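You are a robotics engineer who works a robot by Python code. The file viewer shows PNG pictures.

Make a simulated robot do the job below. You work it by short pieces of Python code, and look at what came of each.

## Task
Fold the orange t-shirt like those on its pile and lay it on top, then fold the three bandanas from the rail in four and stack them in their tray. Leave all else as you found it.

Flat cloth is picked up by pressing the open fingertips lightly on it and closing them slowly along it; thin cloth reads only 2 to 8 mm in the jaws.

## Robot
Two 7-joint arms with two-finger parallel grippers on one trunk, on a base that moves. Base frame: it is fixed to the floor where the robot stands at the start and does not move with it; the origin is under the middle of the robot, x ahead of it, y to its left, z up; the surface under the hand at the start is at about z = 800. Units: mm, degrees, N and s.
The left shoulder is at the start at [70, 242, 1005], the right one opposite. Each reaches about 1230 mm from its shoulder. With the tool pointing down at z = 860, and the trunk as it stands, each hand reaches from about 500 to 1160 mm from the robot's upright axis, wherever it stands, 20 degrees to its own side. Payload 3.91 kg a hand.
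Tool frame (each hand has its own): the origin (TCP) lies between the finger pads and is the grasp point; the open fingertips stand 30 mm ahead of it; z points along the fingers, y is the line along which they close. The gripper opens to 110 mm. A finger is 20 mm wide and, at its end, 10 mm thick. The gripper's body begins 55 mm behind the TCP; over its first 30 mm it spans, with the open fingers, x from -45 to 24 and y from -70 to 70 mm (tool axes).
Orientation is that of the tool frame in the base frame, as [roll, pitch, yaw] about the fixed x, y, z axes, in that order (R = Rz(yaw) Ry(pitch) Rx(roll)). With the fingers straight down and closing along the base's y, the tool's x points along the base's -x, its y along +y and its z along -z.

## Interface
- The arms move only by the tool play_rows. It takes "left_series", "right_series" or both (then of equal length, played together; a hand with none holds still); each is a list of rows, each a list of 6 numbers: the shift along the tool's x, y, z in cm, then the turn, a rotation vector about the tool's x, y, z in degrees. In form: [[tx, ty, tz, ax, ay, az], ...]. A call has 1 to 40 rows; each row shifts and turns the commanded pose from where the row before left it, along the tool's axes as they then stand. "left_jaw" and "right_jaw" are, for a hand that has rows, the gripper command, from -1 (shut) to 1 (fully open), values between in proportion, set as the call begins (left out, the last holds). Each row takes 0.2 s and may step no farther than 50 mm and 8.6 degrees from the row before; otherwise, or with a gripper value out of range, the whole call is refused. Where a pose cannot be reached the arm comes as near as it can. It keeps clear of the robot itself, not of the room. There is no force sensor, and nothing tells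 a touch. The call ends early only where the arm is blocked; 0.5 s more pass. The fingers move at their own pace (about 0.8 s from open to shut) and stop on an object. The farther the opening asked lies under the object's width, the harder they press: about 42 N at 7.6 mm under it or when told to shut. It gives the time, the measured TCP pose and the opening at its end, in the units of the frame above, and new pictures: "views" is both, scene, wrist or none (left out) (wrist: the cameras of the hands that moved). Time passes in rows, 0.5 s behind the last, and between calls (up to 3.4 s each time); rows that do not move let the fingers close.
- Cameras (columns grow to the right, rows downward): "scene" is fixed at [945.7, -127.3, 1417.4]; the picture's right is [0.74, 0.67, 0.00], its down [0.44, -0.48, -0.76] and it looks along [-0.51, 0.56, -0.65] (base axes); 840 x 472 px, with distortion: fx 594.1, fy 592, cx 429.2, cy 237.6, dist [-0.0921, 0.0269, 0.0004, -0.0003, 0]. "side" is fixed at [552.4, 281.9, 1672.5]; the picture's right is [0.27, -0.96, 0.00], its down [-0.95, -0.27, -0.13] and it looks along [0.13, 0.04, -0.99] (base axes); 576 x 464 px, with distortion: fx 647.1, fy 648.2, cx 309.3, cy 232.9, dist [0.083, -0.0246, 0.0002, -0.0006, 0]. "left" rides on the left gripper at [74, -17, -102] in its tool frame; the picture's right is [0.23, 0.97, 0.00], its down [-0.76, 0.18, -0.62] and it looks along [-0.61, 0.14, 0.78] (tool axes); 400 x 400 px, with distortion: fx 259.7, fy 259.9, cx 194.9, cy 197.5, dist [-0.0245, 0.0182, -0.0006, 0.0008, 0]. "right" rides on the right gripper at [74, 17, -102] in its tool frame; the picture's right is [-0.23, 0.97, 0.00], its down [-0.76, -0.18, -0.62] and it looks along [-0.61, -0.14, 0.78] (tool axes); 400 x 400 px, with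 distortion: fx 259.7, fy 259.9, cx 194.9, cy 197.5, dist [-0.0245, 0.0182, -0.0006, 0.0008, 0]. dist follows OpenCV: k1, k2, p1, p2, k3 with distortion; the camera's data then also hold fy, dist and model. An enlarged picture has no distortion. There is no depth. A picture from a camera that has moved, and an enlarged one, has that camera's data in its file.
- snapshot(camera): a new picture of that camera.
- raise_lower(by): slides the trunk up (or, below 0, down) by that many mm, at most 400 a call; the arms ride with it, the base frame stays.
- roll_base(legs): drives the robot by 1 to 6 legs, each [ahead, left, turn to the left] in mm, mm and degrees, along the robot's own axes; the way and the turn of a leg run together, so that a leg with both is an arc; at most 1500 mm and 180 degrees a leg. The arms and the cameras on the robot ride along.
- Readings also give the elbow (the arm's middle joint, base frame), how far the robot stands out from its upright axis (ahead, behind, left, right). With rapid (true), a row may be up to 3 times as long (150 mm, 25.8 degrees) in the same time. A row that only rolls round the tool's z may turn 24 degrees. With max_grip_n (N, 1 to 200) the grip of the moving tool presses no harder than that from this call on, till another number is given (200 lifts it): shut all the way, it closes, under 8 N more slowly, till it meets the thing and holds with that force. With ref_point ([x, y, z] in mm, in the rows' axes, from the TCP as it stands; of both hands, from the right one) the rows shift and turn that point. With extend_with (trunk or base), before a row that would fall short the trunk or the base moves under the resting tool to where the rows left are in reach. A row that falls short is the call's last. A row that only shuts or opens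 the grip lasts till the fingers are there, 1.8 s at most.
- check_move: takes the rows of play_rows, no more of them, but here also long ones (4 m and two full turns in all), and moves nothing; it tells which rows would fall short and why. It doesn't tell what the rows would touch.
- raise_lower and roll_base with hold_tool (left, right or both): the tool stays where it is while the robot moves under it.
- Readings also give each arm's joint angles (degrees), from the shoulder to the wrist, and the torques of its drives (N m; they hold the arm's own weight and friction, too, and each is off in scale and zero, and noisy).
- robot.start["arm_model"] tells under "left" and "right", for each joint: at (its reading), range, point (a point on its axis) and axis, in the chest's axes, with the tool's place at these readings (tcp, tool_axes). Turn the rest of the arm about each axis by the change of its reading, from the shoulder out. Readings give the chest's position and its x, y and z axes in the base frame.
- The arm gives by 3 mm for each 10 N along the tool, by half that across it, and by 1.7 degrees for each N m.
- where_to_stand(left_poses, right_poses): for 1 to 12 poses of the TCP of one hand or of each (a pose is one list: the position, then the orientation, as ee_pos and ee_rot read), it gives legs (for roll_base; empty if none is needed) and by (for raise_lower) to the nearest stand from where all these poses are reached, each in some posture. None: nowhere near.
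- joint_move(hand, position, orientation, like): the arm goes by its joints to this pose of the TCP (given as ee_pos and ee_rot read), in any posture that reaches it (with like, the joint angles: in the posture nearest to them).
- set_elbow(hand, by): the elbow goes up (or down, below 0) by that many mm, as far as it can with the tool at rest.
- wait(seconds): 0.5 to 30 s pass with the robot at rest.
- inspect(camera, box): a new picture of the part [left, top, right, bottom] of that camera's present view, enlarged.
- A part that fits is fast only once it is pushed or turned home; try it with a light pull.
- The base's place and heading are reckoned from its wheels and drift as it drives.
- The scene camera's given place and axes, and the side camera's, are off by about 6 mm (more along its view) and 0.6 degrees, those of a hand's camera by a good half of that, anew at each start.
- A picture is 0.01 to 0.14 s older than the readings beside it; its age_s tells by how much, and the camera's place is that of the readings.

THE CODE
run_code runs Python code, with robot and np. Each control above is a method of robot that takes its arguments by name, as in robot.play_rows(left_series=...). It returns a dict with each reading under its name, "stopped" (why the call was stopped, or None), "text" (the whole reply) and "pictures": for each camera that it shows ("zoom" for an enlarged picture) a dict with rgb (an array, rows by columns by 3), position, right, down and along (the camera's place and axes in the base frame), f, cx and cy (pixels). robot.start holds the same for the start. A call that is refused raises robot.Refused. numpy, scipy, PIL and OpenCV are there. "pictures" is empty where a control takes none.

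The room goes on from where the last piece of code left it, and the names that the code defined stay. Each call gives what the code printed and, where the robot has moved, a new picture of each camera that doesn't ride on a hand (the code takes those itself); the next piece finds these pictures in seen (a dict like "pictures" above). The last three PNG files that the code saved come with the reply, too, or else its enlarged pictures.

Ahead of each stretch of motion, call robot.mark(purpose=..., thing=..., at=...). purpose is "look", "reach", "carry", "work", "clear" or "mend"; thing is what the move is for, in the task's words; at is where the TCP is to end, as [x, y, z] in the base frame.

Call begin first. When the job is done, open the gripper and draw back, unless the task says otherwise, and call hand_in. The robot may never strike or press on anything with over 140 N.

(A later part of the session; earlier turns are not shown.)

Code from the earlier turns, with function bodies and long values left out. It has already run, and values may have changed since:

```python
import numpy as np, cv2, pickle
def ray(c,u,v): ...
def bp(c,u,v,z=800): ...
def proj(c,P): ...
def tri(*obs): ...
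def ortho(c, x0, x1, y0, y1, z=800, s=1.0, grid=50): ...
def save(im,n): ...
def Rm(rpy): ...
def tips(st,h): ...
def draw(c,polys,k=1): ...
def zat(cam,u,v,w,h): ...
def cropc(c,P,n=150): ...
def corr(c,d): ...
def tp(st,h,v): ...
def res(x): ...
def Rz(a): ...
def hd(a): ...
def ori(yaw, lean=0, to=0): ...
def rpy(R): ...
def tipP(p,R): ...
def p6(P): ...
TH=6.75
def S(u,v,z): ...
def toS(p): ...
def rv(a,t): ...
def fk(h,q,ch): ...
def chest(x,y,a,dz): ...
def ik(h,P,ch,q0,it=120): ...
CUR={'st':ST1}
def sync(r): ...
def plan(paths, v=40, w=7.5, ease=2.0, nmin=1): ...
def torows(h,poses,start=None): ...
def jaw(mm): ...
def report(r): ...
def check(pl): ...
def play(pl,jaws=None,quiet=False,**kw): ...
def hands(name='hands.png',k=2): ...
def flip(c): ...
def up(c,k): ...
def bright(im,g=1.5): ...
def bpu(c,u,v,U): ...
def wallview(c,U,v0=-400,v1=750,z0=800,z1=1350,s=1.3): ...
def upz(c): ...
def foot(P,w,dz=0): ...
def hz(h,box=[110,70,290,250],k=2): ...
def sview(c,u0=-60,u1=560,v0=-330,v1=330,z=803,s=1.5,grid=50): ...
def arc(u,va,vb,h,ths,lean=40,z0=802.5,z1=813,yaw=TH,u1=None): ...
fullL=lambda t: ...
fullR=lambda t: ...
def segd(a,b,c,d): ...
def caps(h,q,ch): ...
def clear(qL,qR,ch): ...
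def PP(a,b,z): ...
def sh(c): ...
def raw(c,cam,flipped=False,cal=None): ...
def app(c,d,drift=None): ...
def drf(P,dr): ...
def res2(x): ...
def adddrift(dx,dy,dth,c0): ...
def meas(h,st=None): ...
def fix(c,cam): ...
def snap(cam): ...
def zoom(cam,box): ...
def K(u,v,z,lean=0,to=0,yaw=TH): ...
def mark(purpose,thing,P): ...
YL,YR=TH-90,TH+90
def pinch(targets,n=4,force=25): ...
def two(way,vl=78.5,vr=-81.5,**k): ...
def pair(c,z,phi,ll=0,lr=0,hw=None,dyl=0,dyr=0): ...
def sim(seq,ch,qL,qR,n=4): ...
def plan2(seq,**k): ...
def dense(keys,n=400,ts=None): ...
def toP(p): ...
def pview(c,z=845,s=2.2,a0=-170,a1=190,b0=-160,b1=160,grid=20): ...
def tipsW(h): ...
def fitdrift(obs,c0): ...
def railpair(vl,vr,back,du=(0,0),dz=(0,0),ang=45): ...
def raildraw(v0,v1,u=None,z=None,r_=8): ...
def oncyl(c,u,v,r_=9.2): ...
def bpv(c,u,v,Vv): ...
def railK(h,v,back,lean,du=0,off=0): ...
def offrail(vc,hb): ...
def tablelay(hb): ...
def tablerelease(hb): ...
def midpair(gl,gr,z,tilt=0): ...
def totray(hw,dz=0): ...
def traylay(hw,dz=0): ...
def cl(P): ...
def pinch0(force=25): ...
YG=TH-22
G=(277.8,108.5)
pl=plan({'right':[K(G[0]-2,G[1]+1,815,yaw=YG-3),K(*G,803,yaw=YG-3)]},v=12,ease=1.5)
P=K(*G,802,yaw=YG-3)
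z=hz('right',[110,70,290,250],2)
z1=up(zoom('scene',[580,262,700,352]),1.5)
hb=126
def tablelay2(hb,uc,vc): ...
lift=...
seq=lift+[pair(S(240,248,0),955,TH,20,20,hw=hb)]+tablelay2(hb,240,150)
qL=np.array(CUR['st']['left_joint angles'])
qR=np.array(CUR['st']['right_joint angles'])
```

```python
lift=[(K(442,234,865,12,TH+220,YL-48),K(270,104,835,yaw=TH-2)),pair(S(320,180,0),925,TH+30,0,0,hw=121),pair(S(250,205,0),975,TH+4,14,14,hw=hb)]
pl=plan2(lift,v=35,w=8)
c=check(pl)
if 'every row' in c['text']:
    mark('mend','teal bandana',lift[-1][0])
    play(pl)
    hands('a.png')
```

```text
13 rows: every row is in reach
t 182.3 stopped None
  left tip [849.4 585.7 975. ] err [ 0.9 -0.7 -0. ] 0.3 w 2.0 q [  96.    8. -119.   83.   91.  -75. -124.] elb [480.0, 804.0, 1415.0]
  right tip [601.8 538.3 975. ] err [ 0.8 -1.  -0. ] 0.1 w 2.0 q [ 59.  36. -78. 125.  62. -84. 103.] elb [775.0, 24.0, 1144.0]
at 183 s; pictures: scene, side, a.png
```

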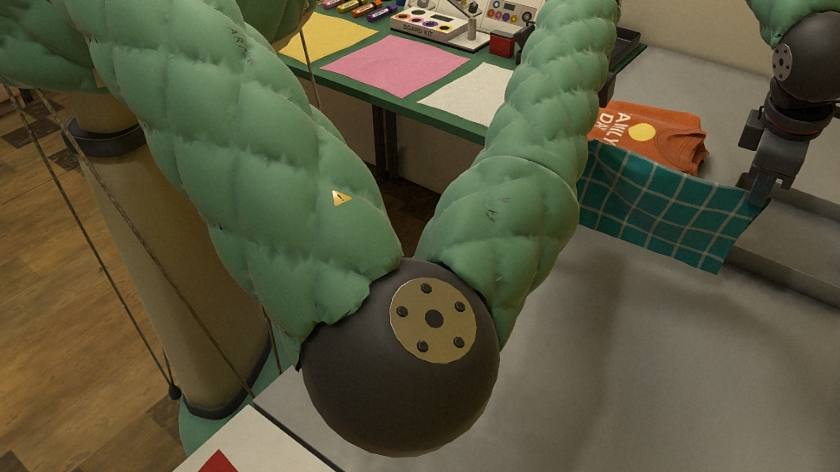

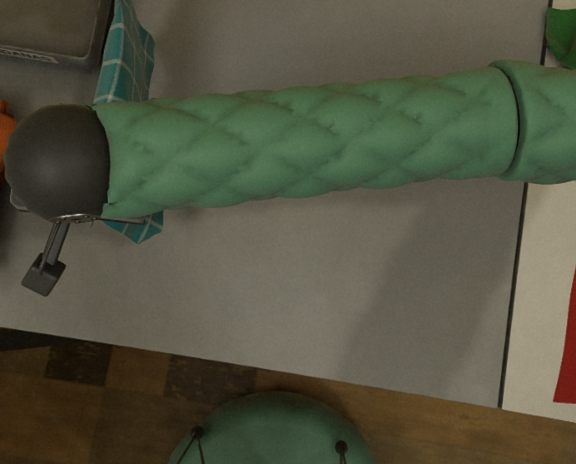

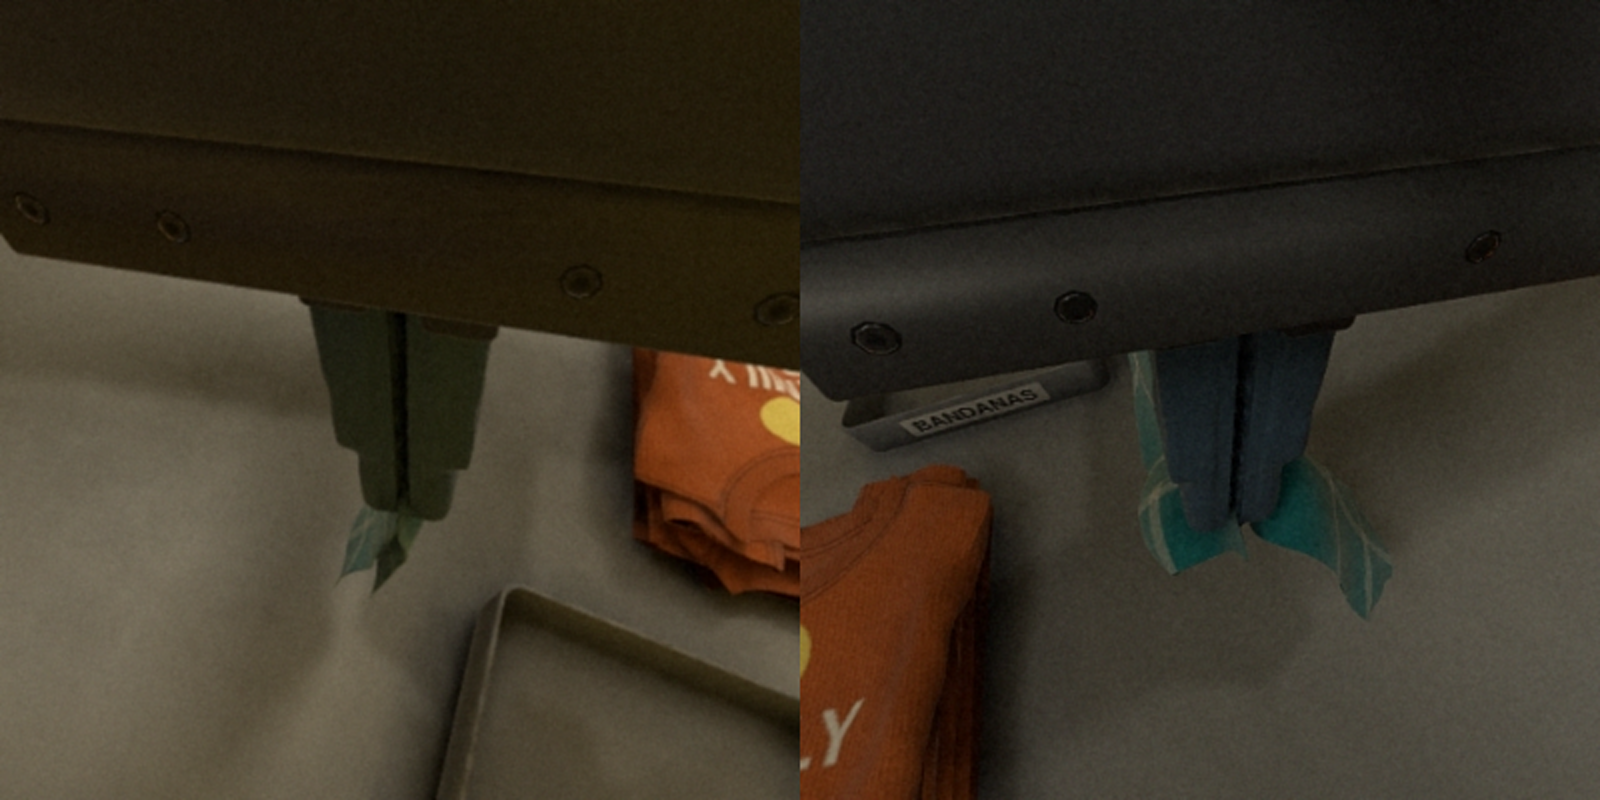

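```python
z1=up(zoom('scene',[560,125,790,285]),1.6);save(bright(z1['rgb'],1.8),'a.png')
a=hz('right',[90,60,270,240],2);b=hz('left',[110,60,290,240],2)
save(bright(np.hstack([b['rgb'],a['rgb']]),1.8),'b.png')
z2=up(zoom('side',[60,0,200,260]),1.8);save(bright(z2['rgb'],1.6),'c.png')
```

```text
at 183 s; pictures: a.png, b.png, c.png
```

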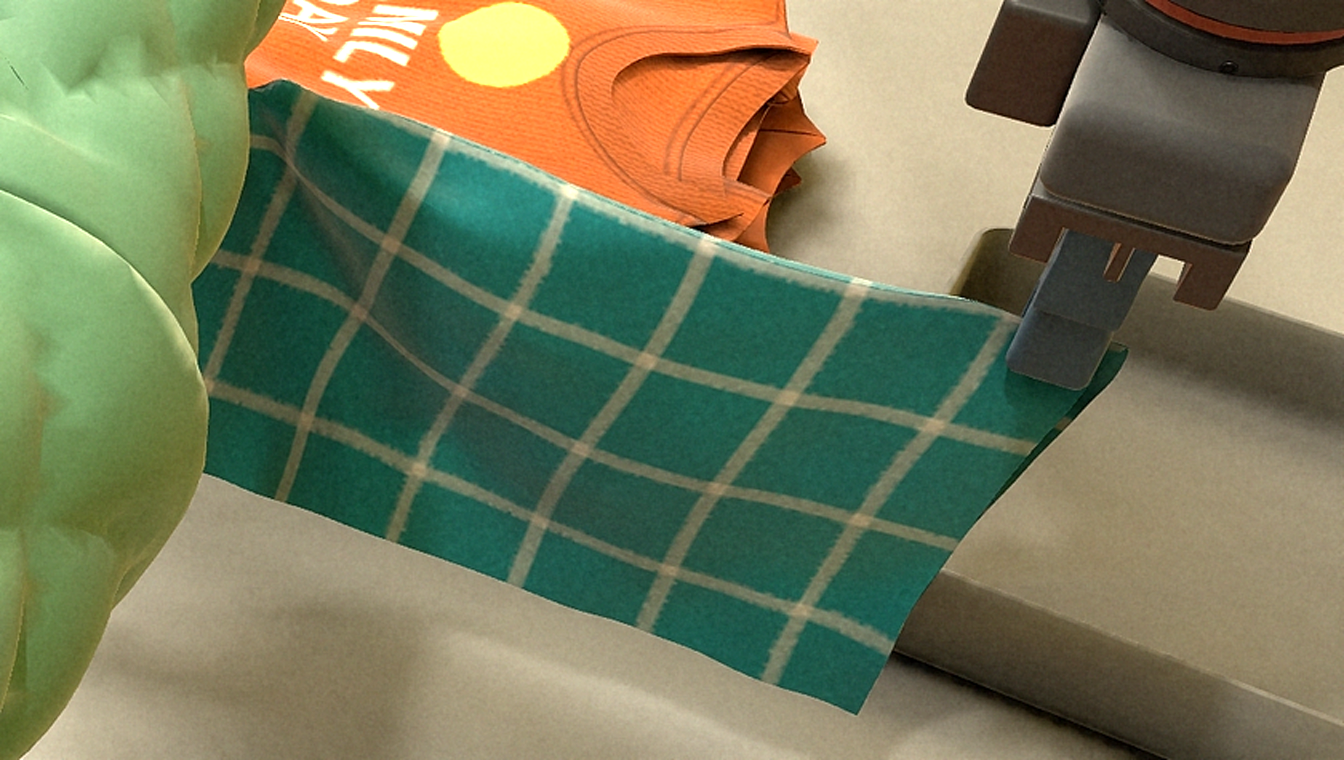

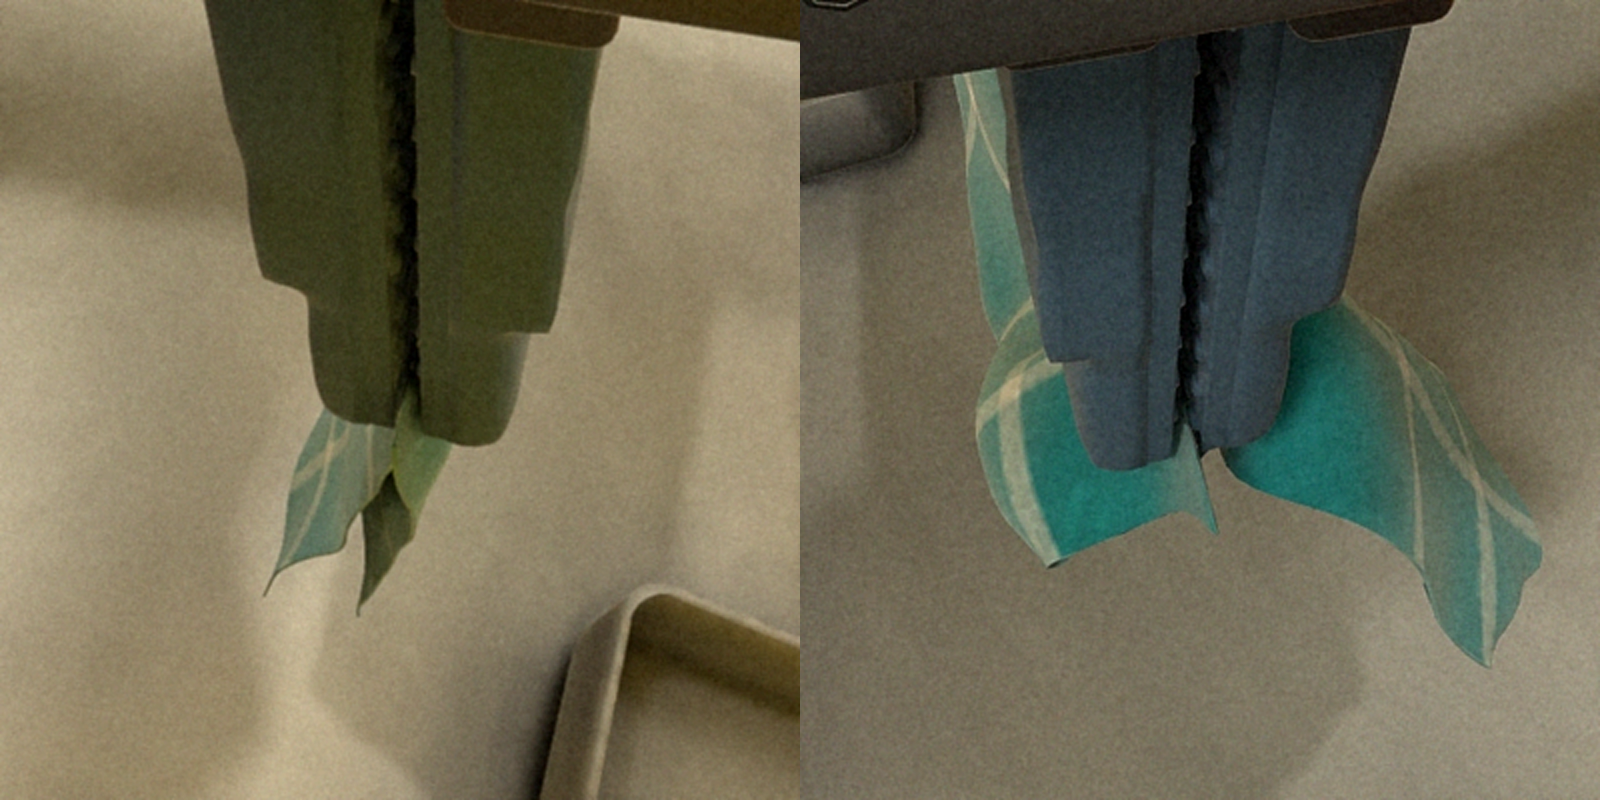

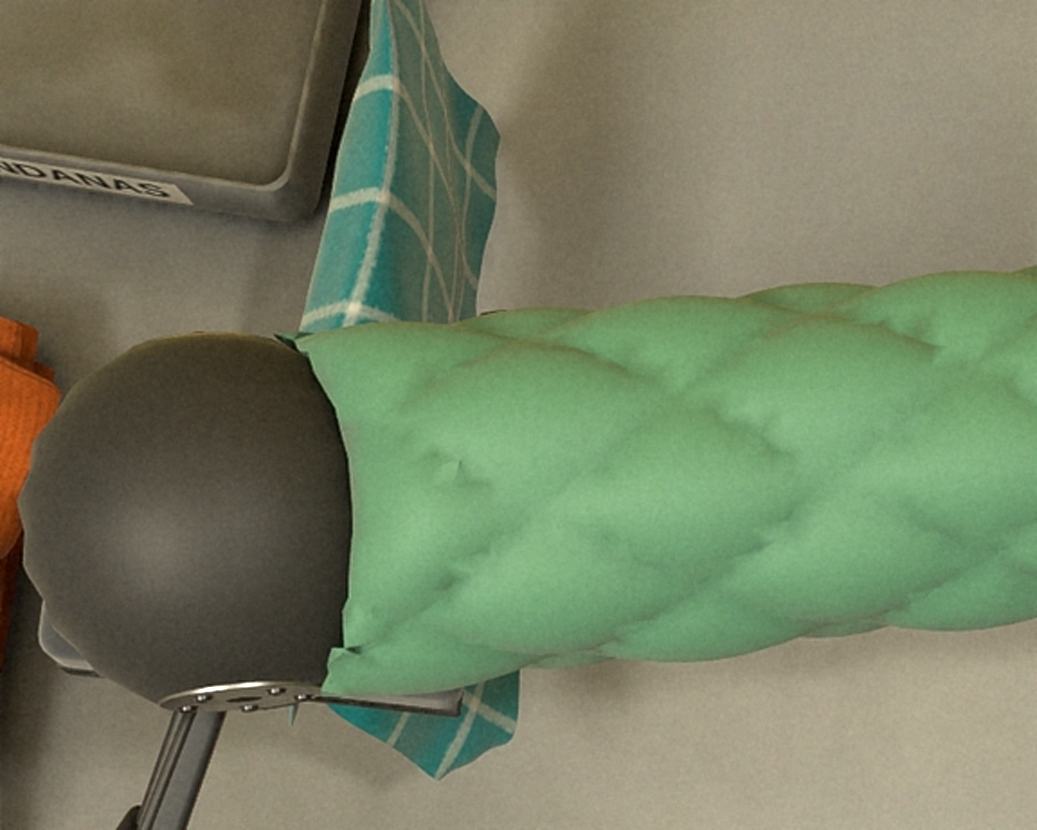

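```python
hb=129.3
P=pair(S(245,208,0),960,TH,18,18,hw=hb)
play(plan2([P],v=10,ease=1))
z1=up(zoom('scene',[560,125,790,295]),1.6);save(bright(z1['rgb'],1.8),'a.png')
a=hz('right',[90,60,270,240],2);b=hz('left',[110,60,290,240],2)
save(bright(np.hstack([b['rgb'],a['rgb']]),1.8),'b.png')
z2=up(zoom('side',[60,0,200,260]),1.8);save(bright(z2['rgb'],1.6),'c.png')
```

```text
t 184.7 stopped None
  left tip [848.2 579.8 960.7] err [ 0.4 -0.6  0.7] 0.4 w 2.0 q [  96.    6. -120.   83.   88.  -76. -125.] elb [490.0, 789.0, 1411.0]
  right tip [592.1 548.7 959.6] err [ 1.1 -1.4 -0.4] 0.2 w 2.0 q [ 56.  36. -78. 125.  57. -81. 107.] elb [764.0, 19.0, 1123.0]
at 185 s; pictures: scene, side, a.png, b.png, c.png
```

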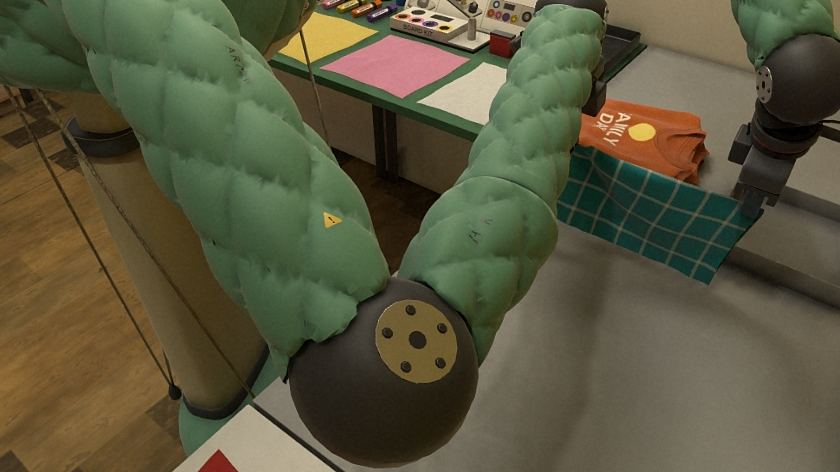

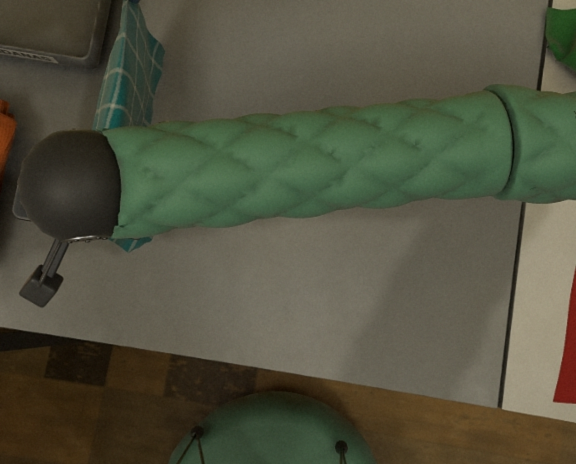

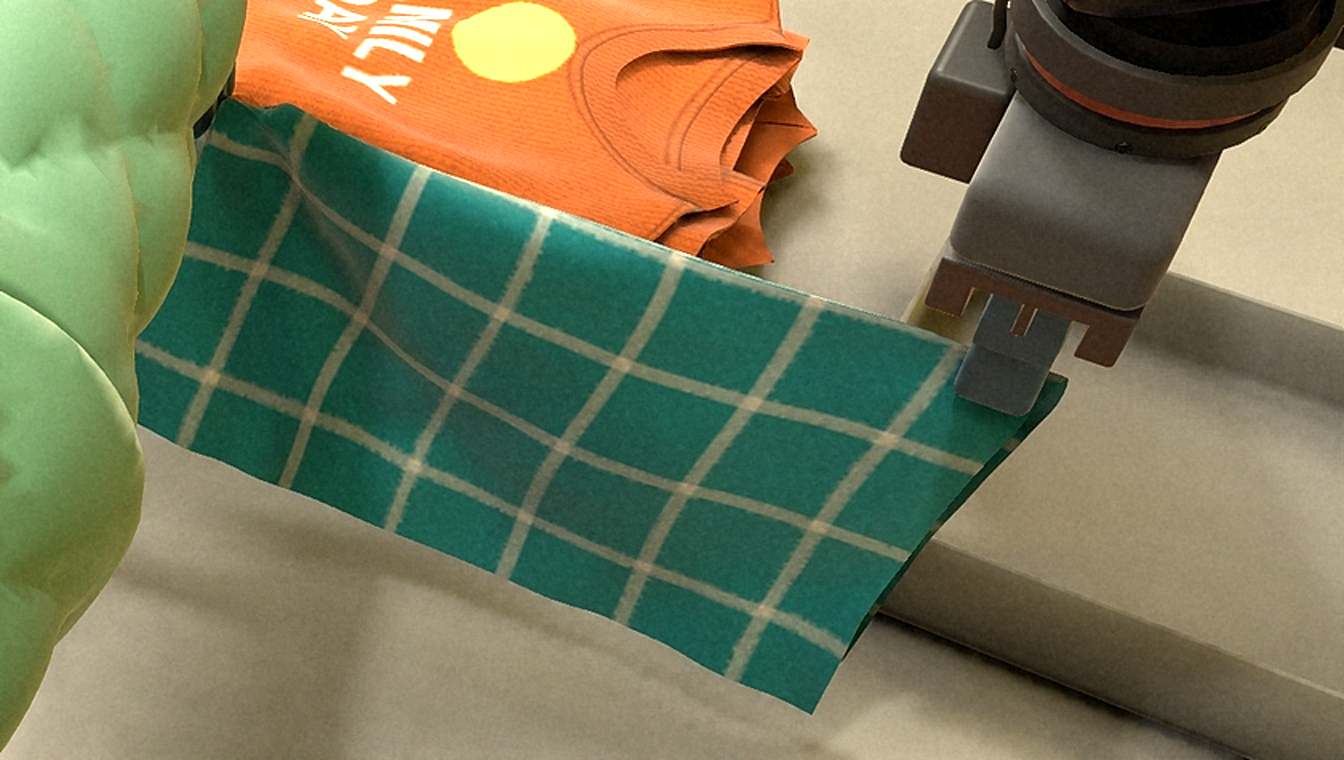

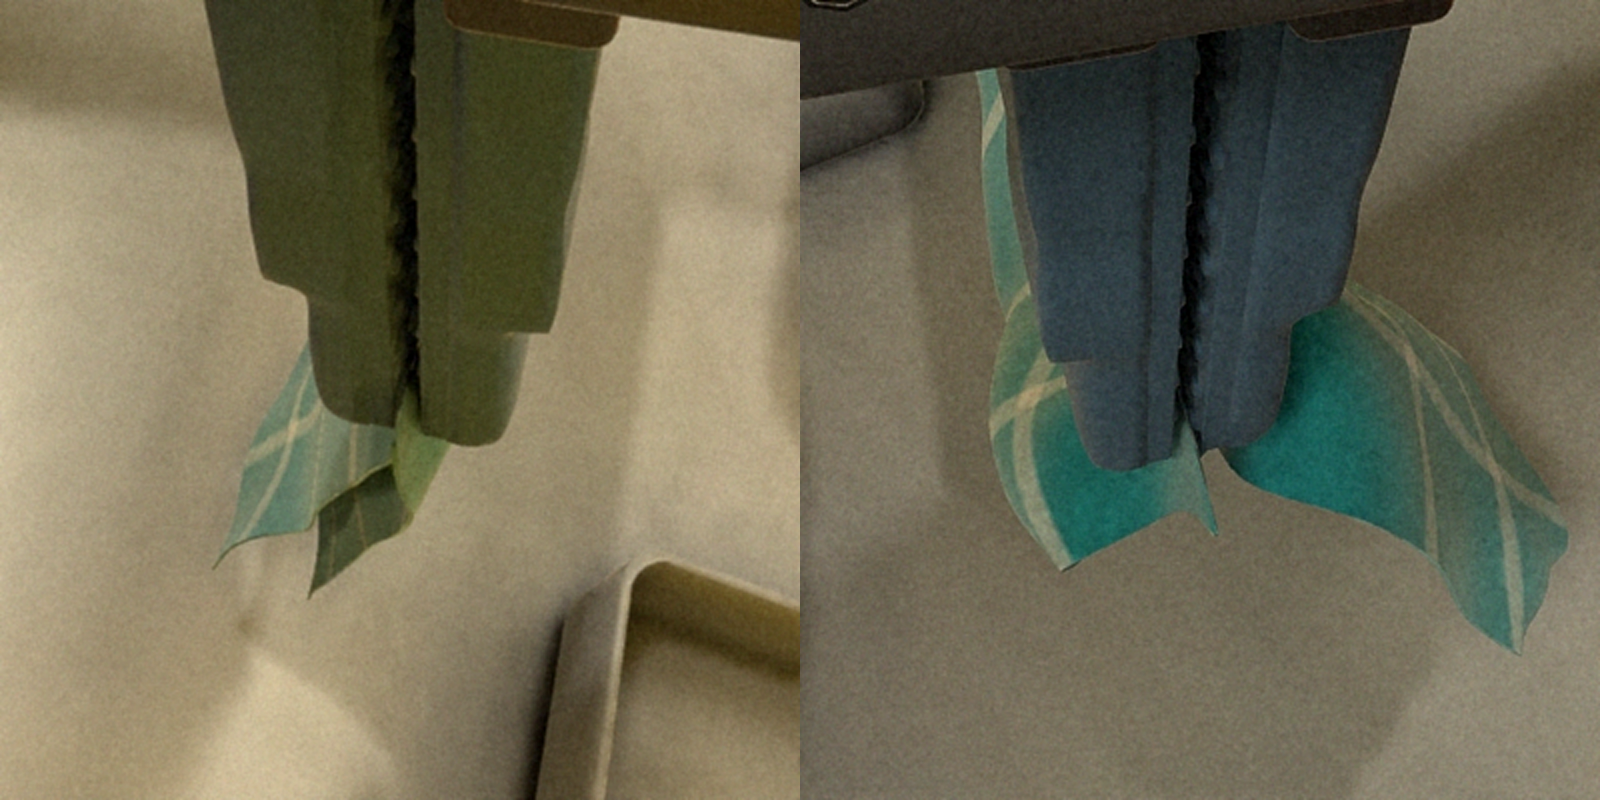

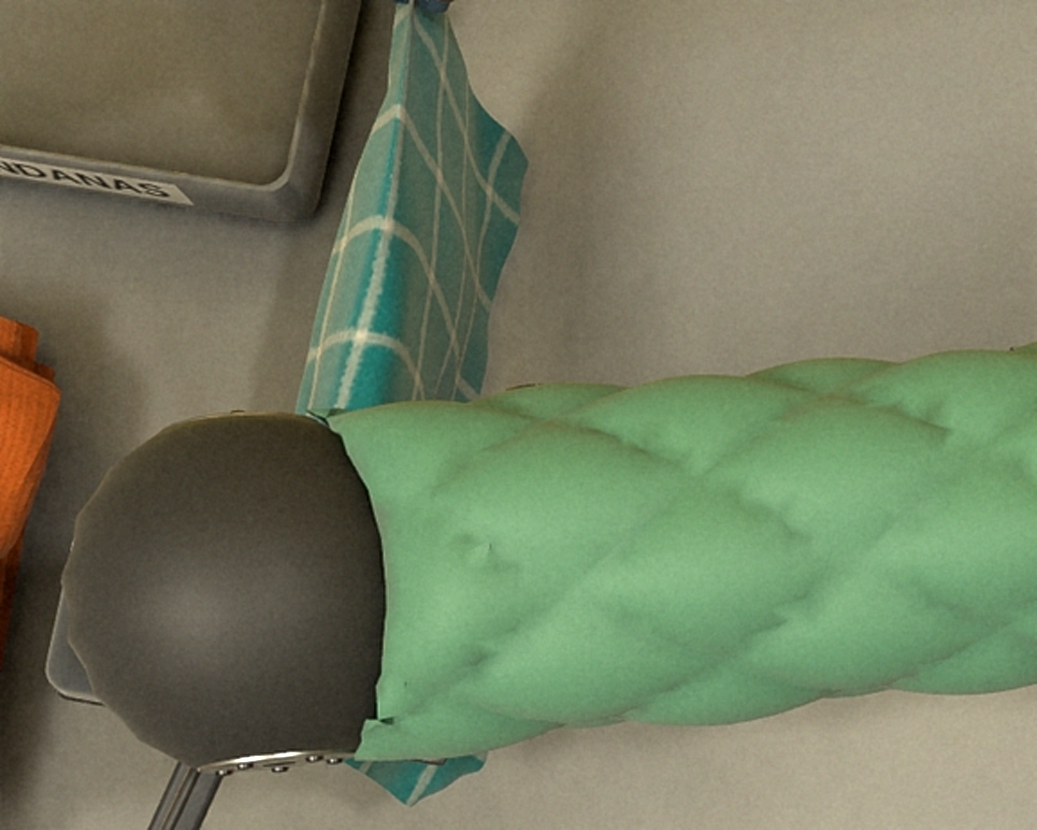

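```python
z1=up(zoom('scene',[545,130,635,230]),1.8);save(bright(z1['rgb'],2.2),'a.png')
a=hz('right',[110,90,250,230],2.5)
save(bright(a['rgb'],2.0),'b.png')
z2=up(zoom('side',[80,205,170,265]),1.8);save(bright(z2['rgb'],1.6),'c.png')
```

```text
at 185 s; pictures: a.png, b.png, c.png
```

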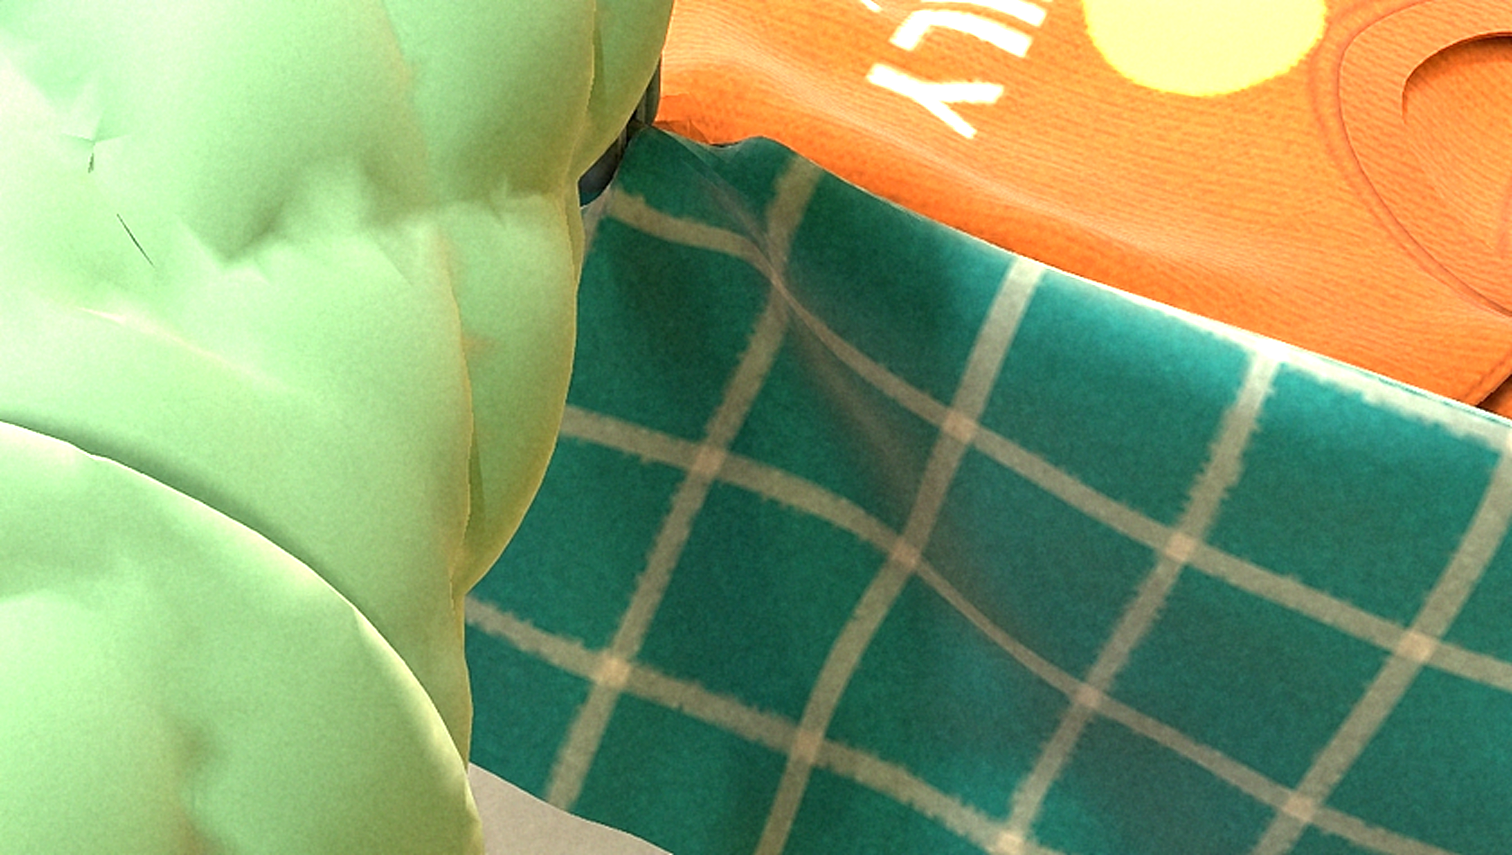

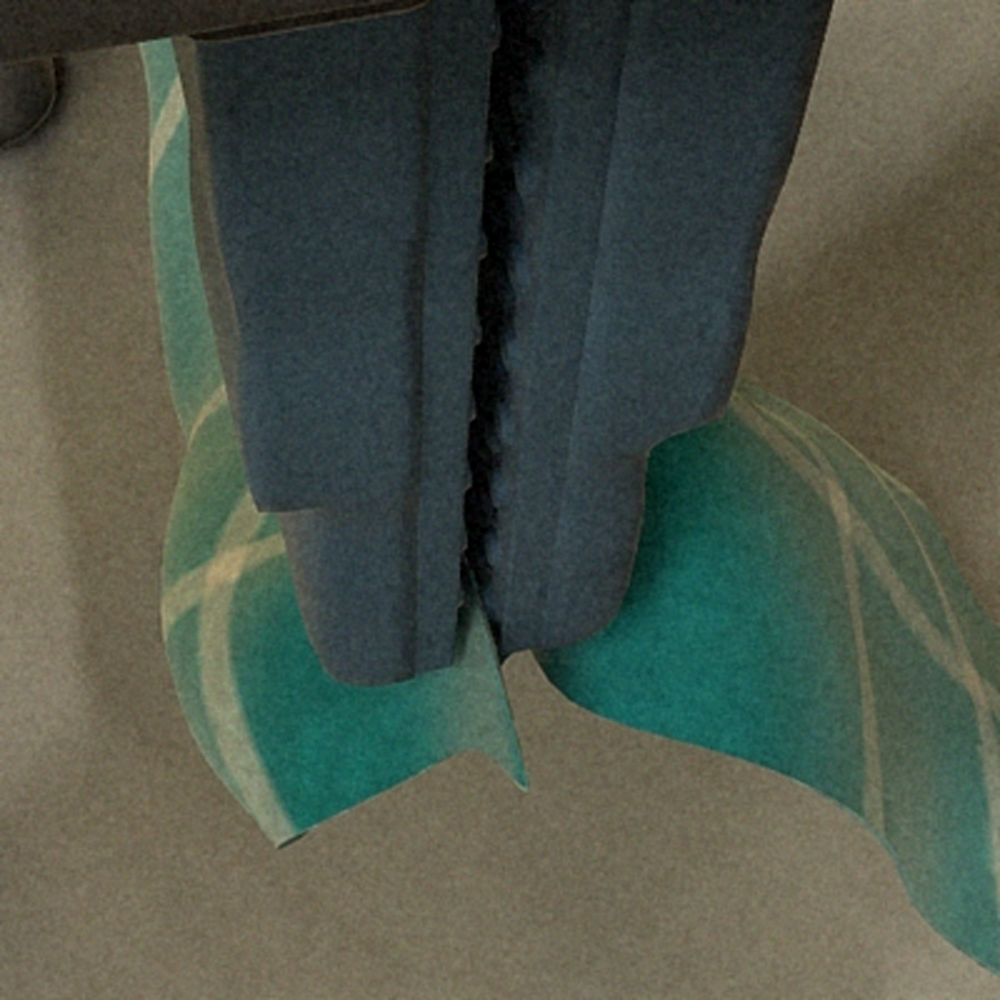

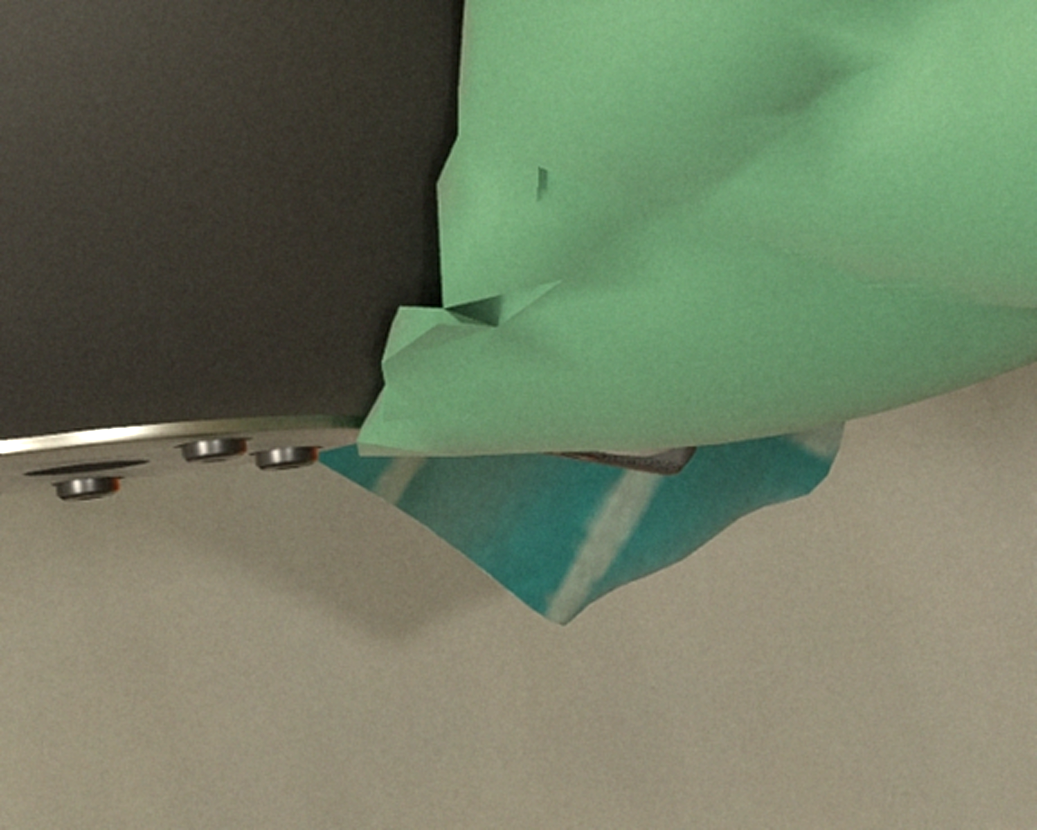

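```python
P=pair(S(240,185,0),1010,TH,3,3,hw=133.5)
play(plan2([P],v=20,ease=1))
def look3():
    z1=up(zoom('scene',[510,80,800,290]),1.6);save(bright(z1['rgb'],1.8),'a.png')
    a=hz('right',[100,60,280,240],2);b=hz('left',[110,60,290,240],2)
    save(bright(np.hstack([b['rgb'],a['rgb']]),1.8),'b.png')
look3()
```

```text
t 186.1 stopped None
  left tip [ 849.7  556.3 1010.4] err [ 0.1 -1.4  0.3] 0.5 w 2.0 q [  96.   12. -113.   86.   95.  -71. -130.] elb [461.0, 829.0, 1415.0]
  right tip [ 586.7  524.2 1009.9] err [ 2.  -2.  -0.1] 0.3 w 2.0 q [ 63.  33. -79. 125.  68. -97. 112.] elb [787.0, 67.0, 1167.0]
at 187 s; pictures: scene, side, a.png, b.png
```

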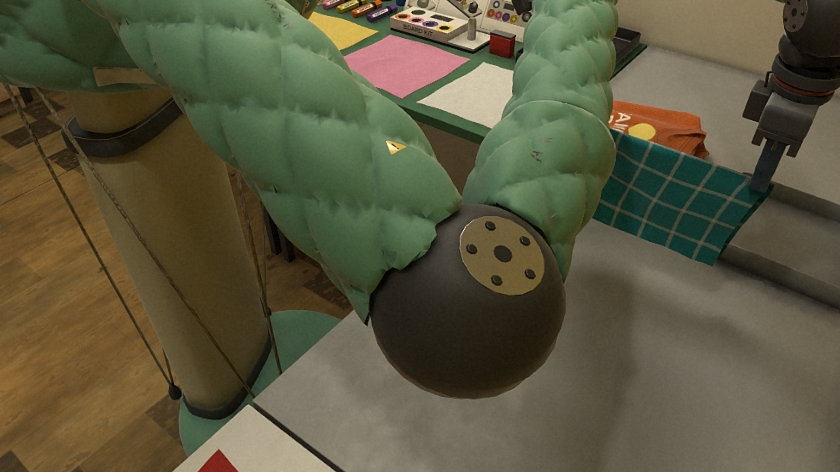

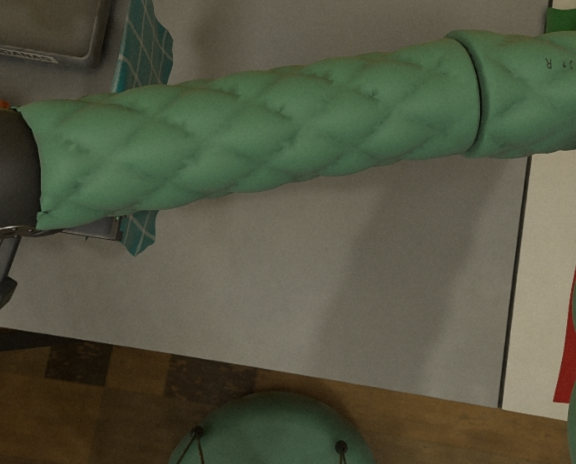

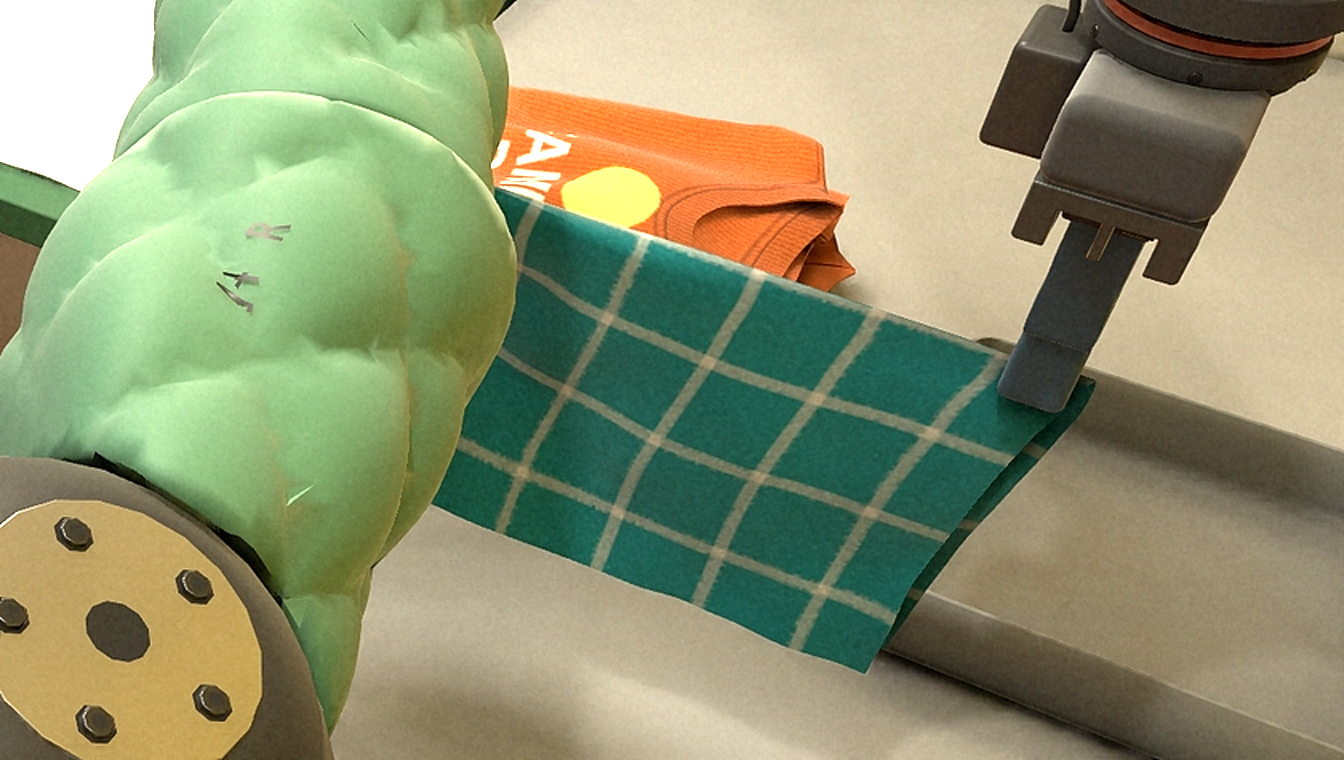

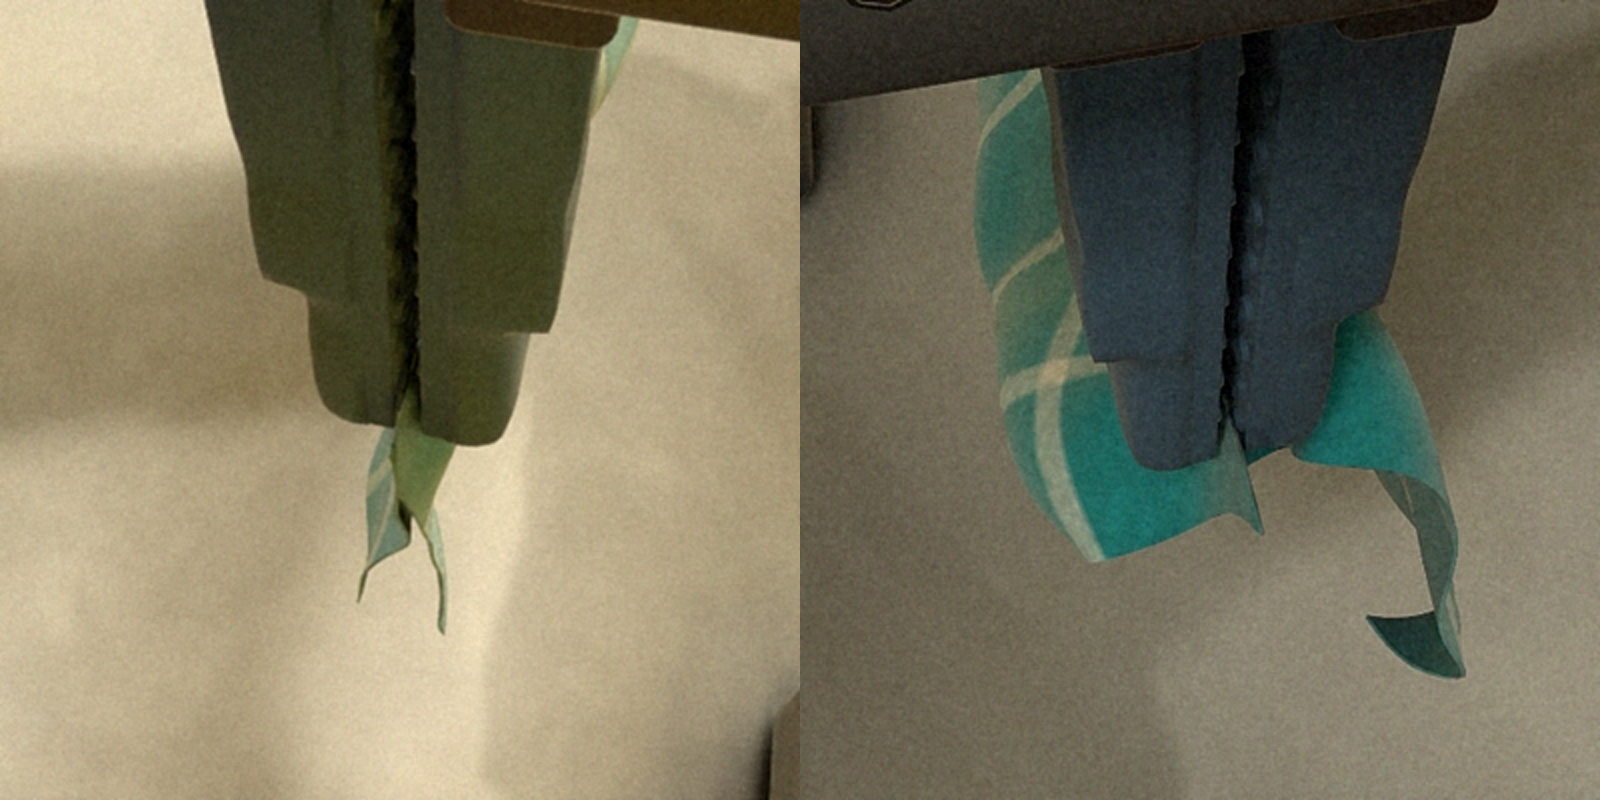

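```python
def PS(dv,dz,du=0): return pair(S(240+du,185+dv,0),1010+dz,TH,3,3,hw=132)
seq=[PS(-35,25),PS(35,45),PS(-45,15),PS(40,45),PS(-20,5),PS(10,-15),PS(10,-15)]
pl={'left':[a for a,b in seq],'right':[b for a,b in seq]}
c=robot.check_move(**{h+'_series':torows(h,p) for h,p in pl.items()});print(c['text'])
if 'every row' in c['text']:
    mark('mend','teal bandana',seq[-1][0])
    play(pl,rapid=True)
    look3()
```

```text
every row is in reach
t 188.5 stopped None
  left tip [846.6 567.1 995.4] err [-0.5 -0.2  0.4] 0.3 w 2.0 q [  96.   12. -114.   86.   95.  -70. -131.] elb [459.0, 833.0, 1411.0]
  right tip [585.8 534.6 994.6] err [ 0.8 -1.7 -0.4] 0.2 w 2.0 q [ 63.  32. -80. 124.  66. -96. 111.] elb [784.0, 74.0, 1158.0]
at 190 s; pictures: scene, side, a.png, b.png
```

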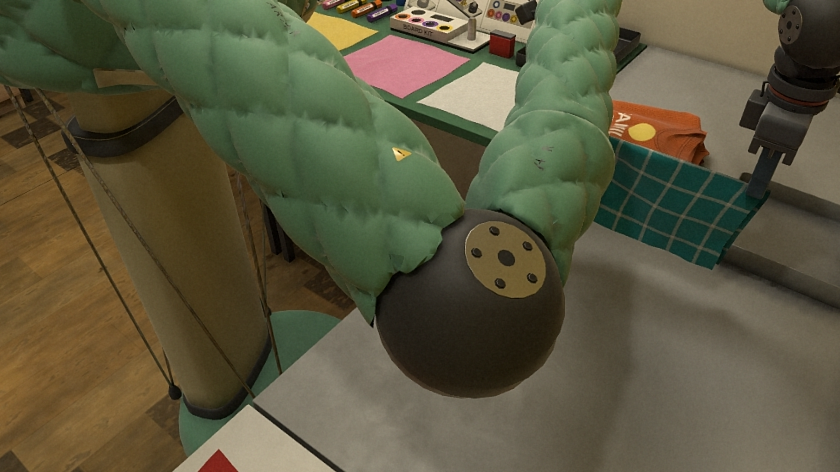

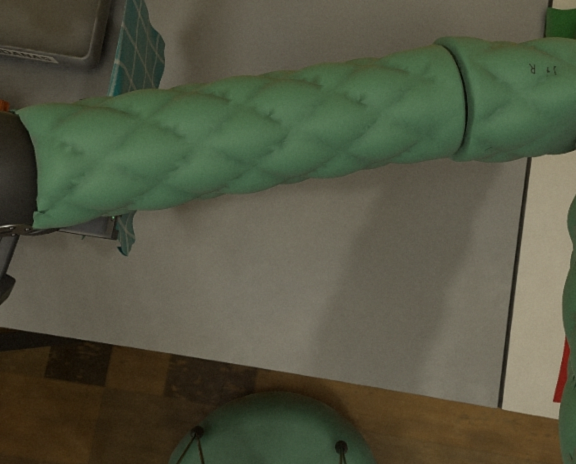

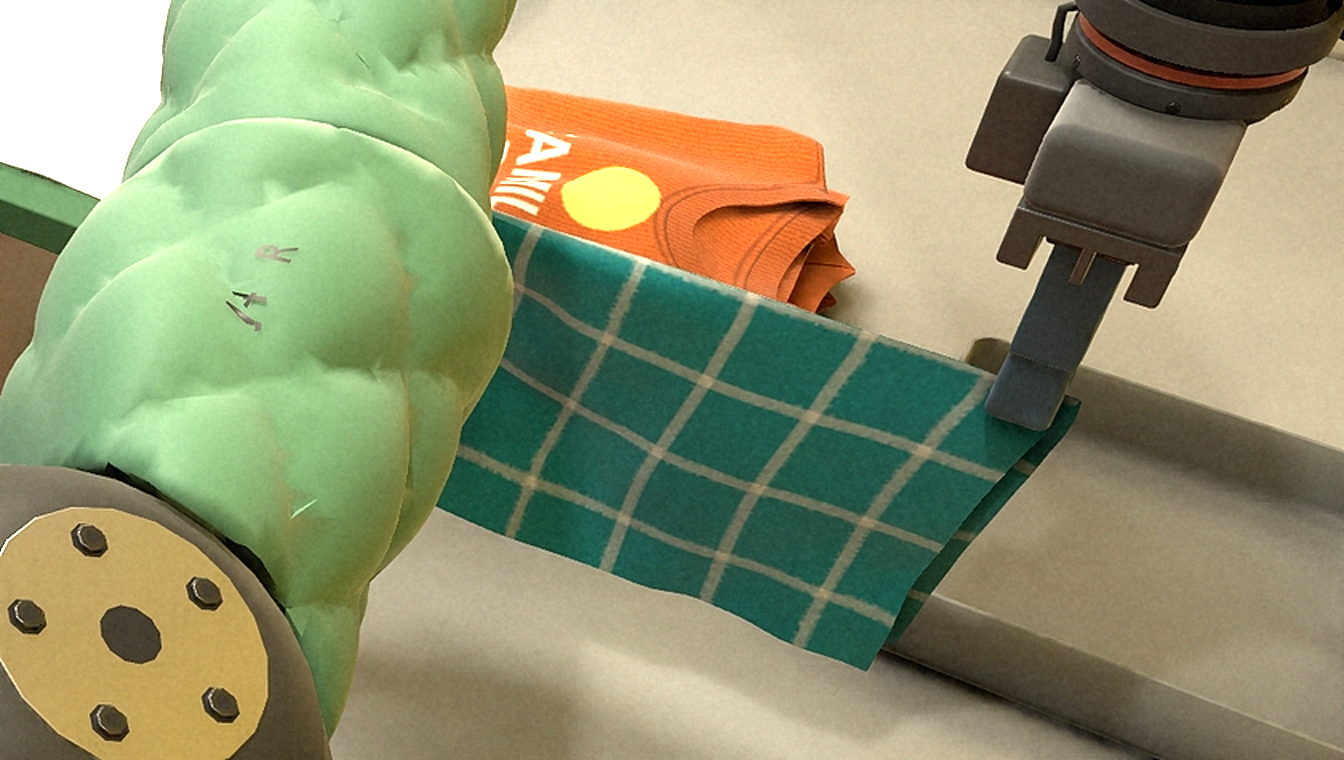

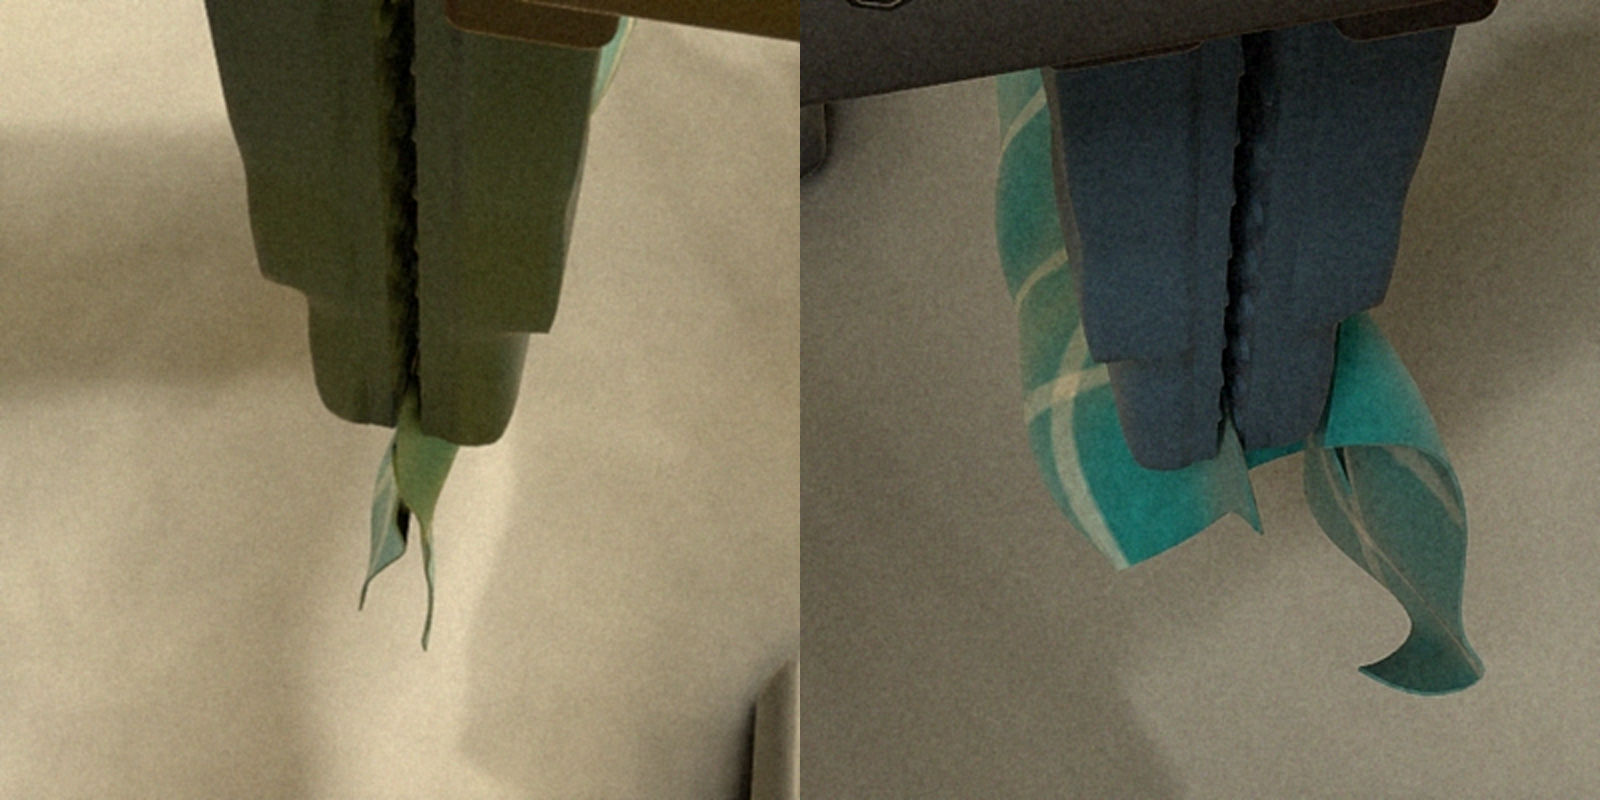

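```python
hb=131
seq=[pair(S(238,208,0),958,TH,14,14,hw=hb)]+tablelay2(hb,235,112)
pl=plan2(seq,v=28,w=8)
c=check(pl)
if 'every row' in c['text']:
    mark('mend','teal bandana',seq[-1][0])
    play(pl)
    z1=up(zoom('scene',[480,215,760,385]),1.6);save(bright(z1['rgb'],1.6),'a.png')
    z2=up(zoom('side',[100,30,340,290]),1.8);save(bright(z2['rgb'],1.6),'b.png')
    a=hz('right',[100,60,280,240],2);b=hz('left',[110,60,290,240],2)
    save(bright(np.hstack([b['rgb'],a['rgb']]),1.8),'c.png')
```

```text
12 rows: every row is in reach
t 193.4 stopped None
  left tip [858.2 430.6 813.3] err [0.7 1.1 0.3] 0.2 w 2.0 q [  76.  -14. -120.   62.   69.  -95. -119.] elb [551.0, 605.0, 1233.0]
  right tip [598.7 397.8 812.3] err [ 1.5 -0.9 -0.8] 0.2 w 2.0 q [ 35.  59. -80. 126.  41. -38.  95.] elb [670.0, -213.0, 1120.0]
at 194 s; pictures: scene, side, a.png, b.png, c.png
```

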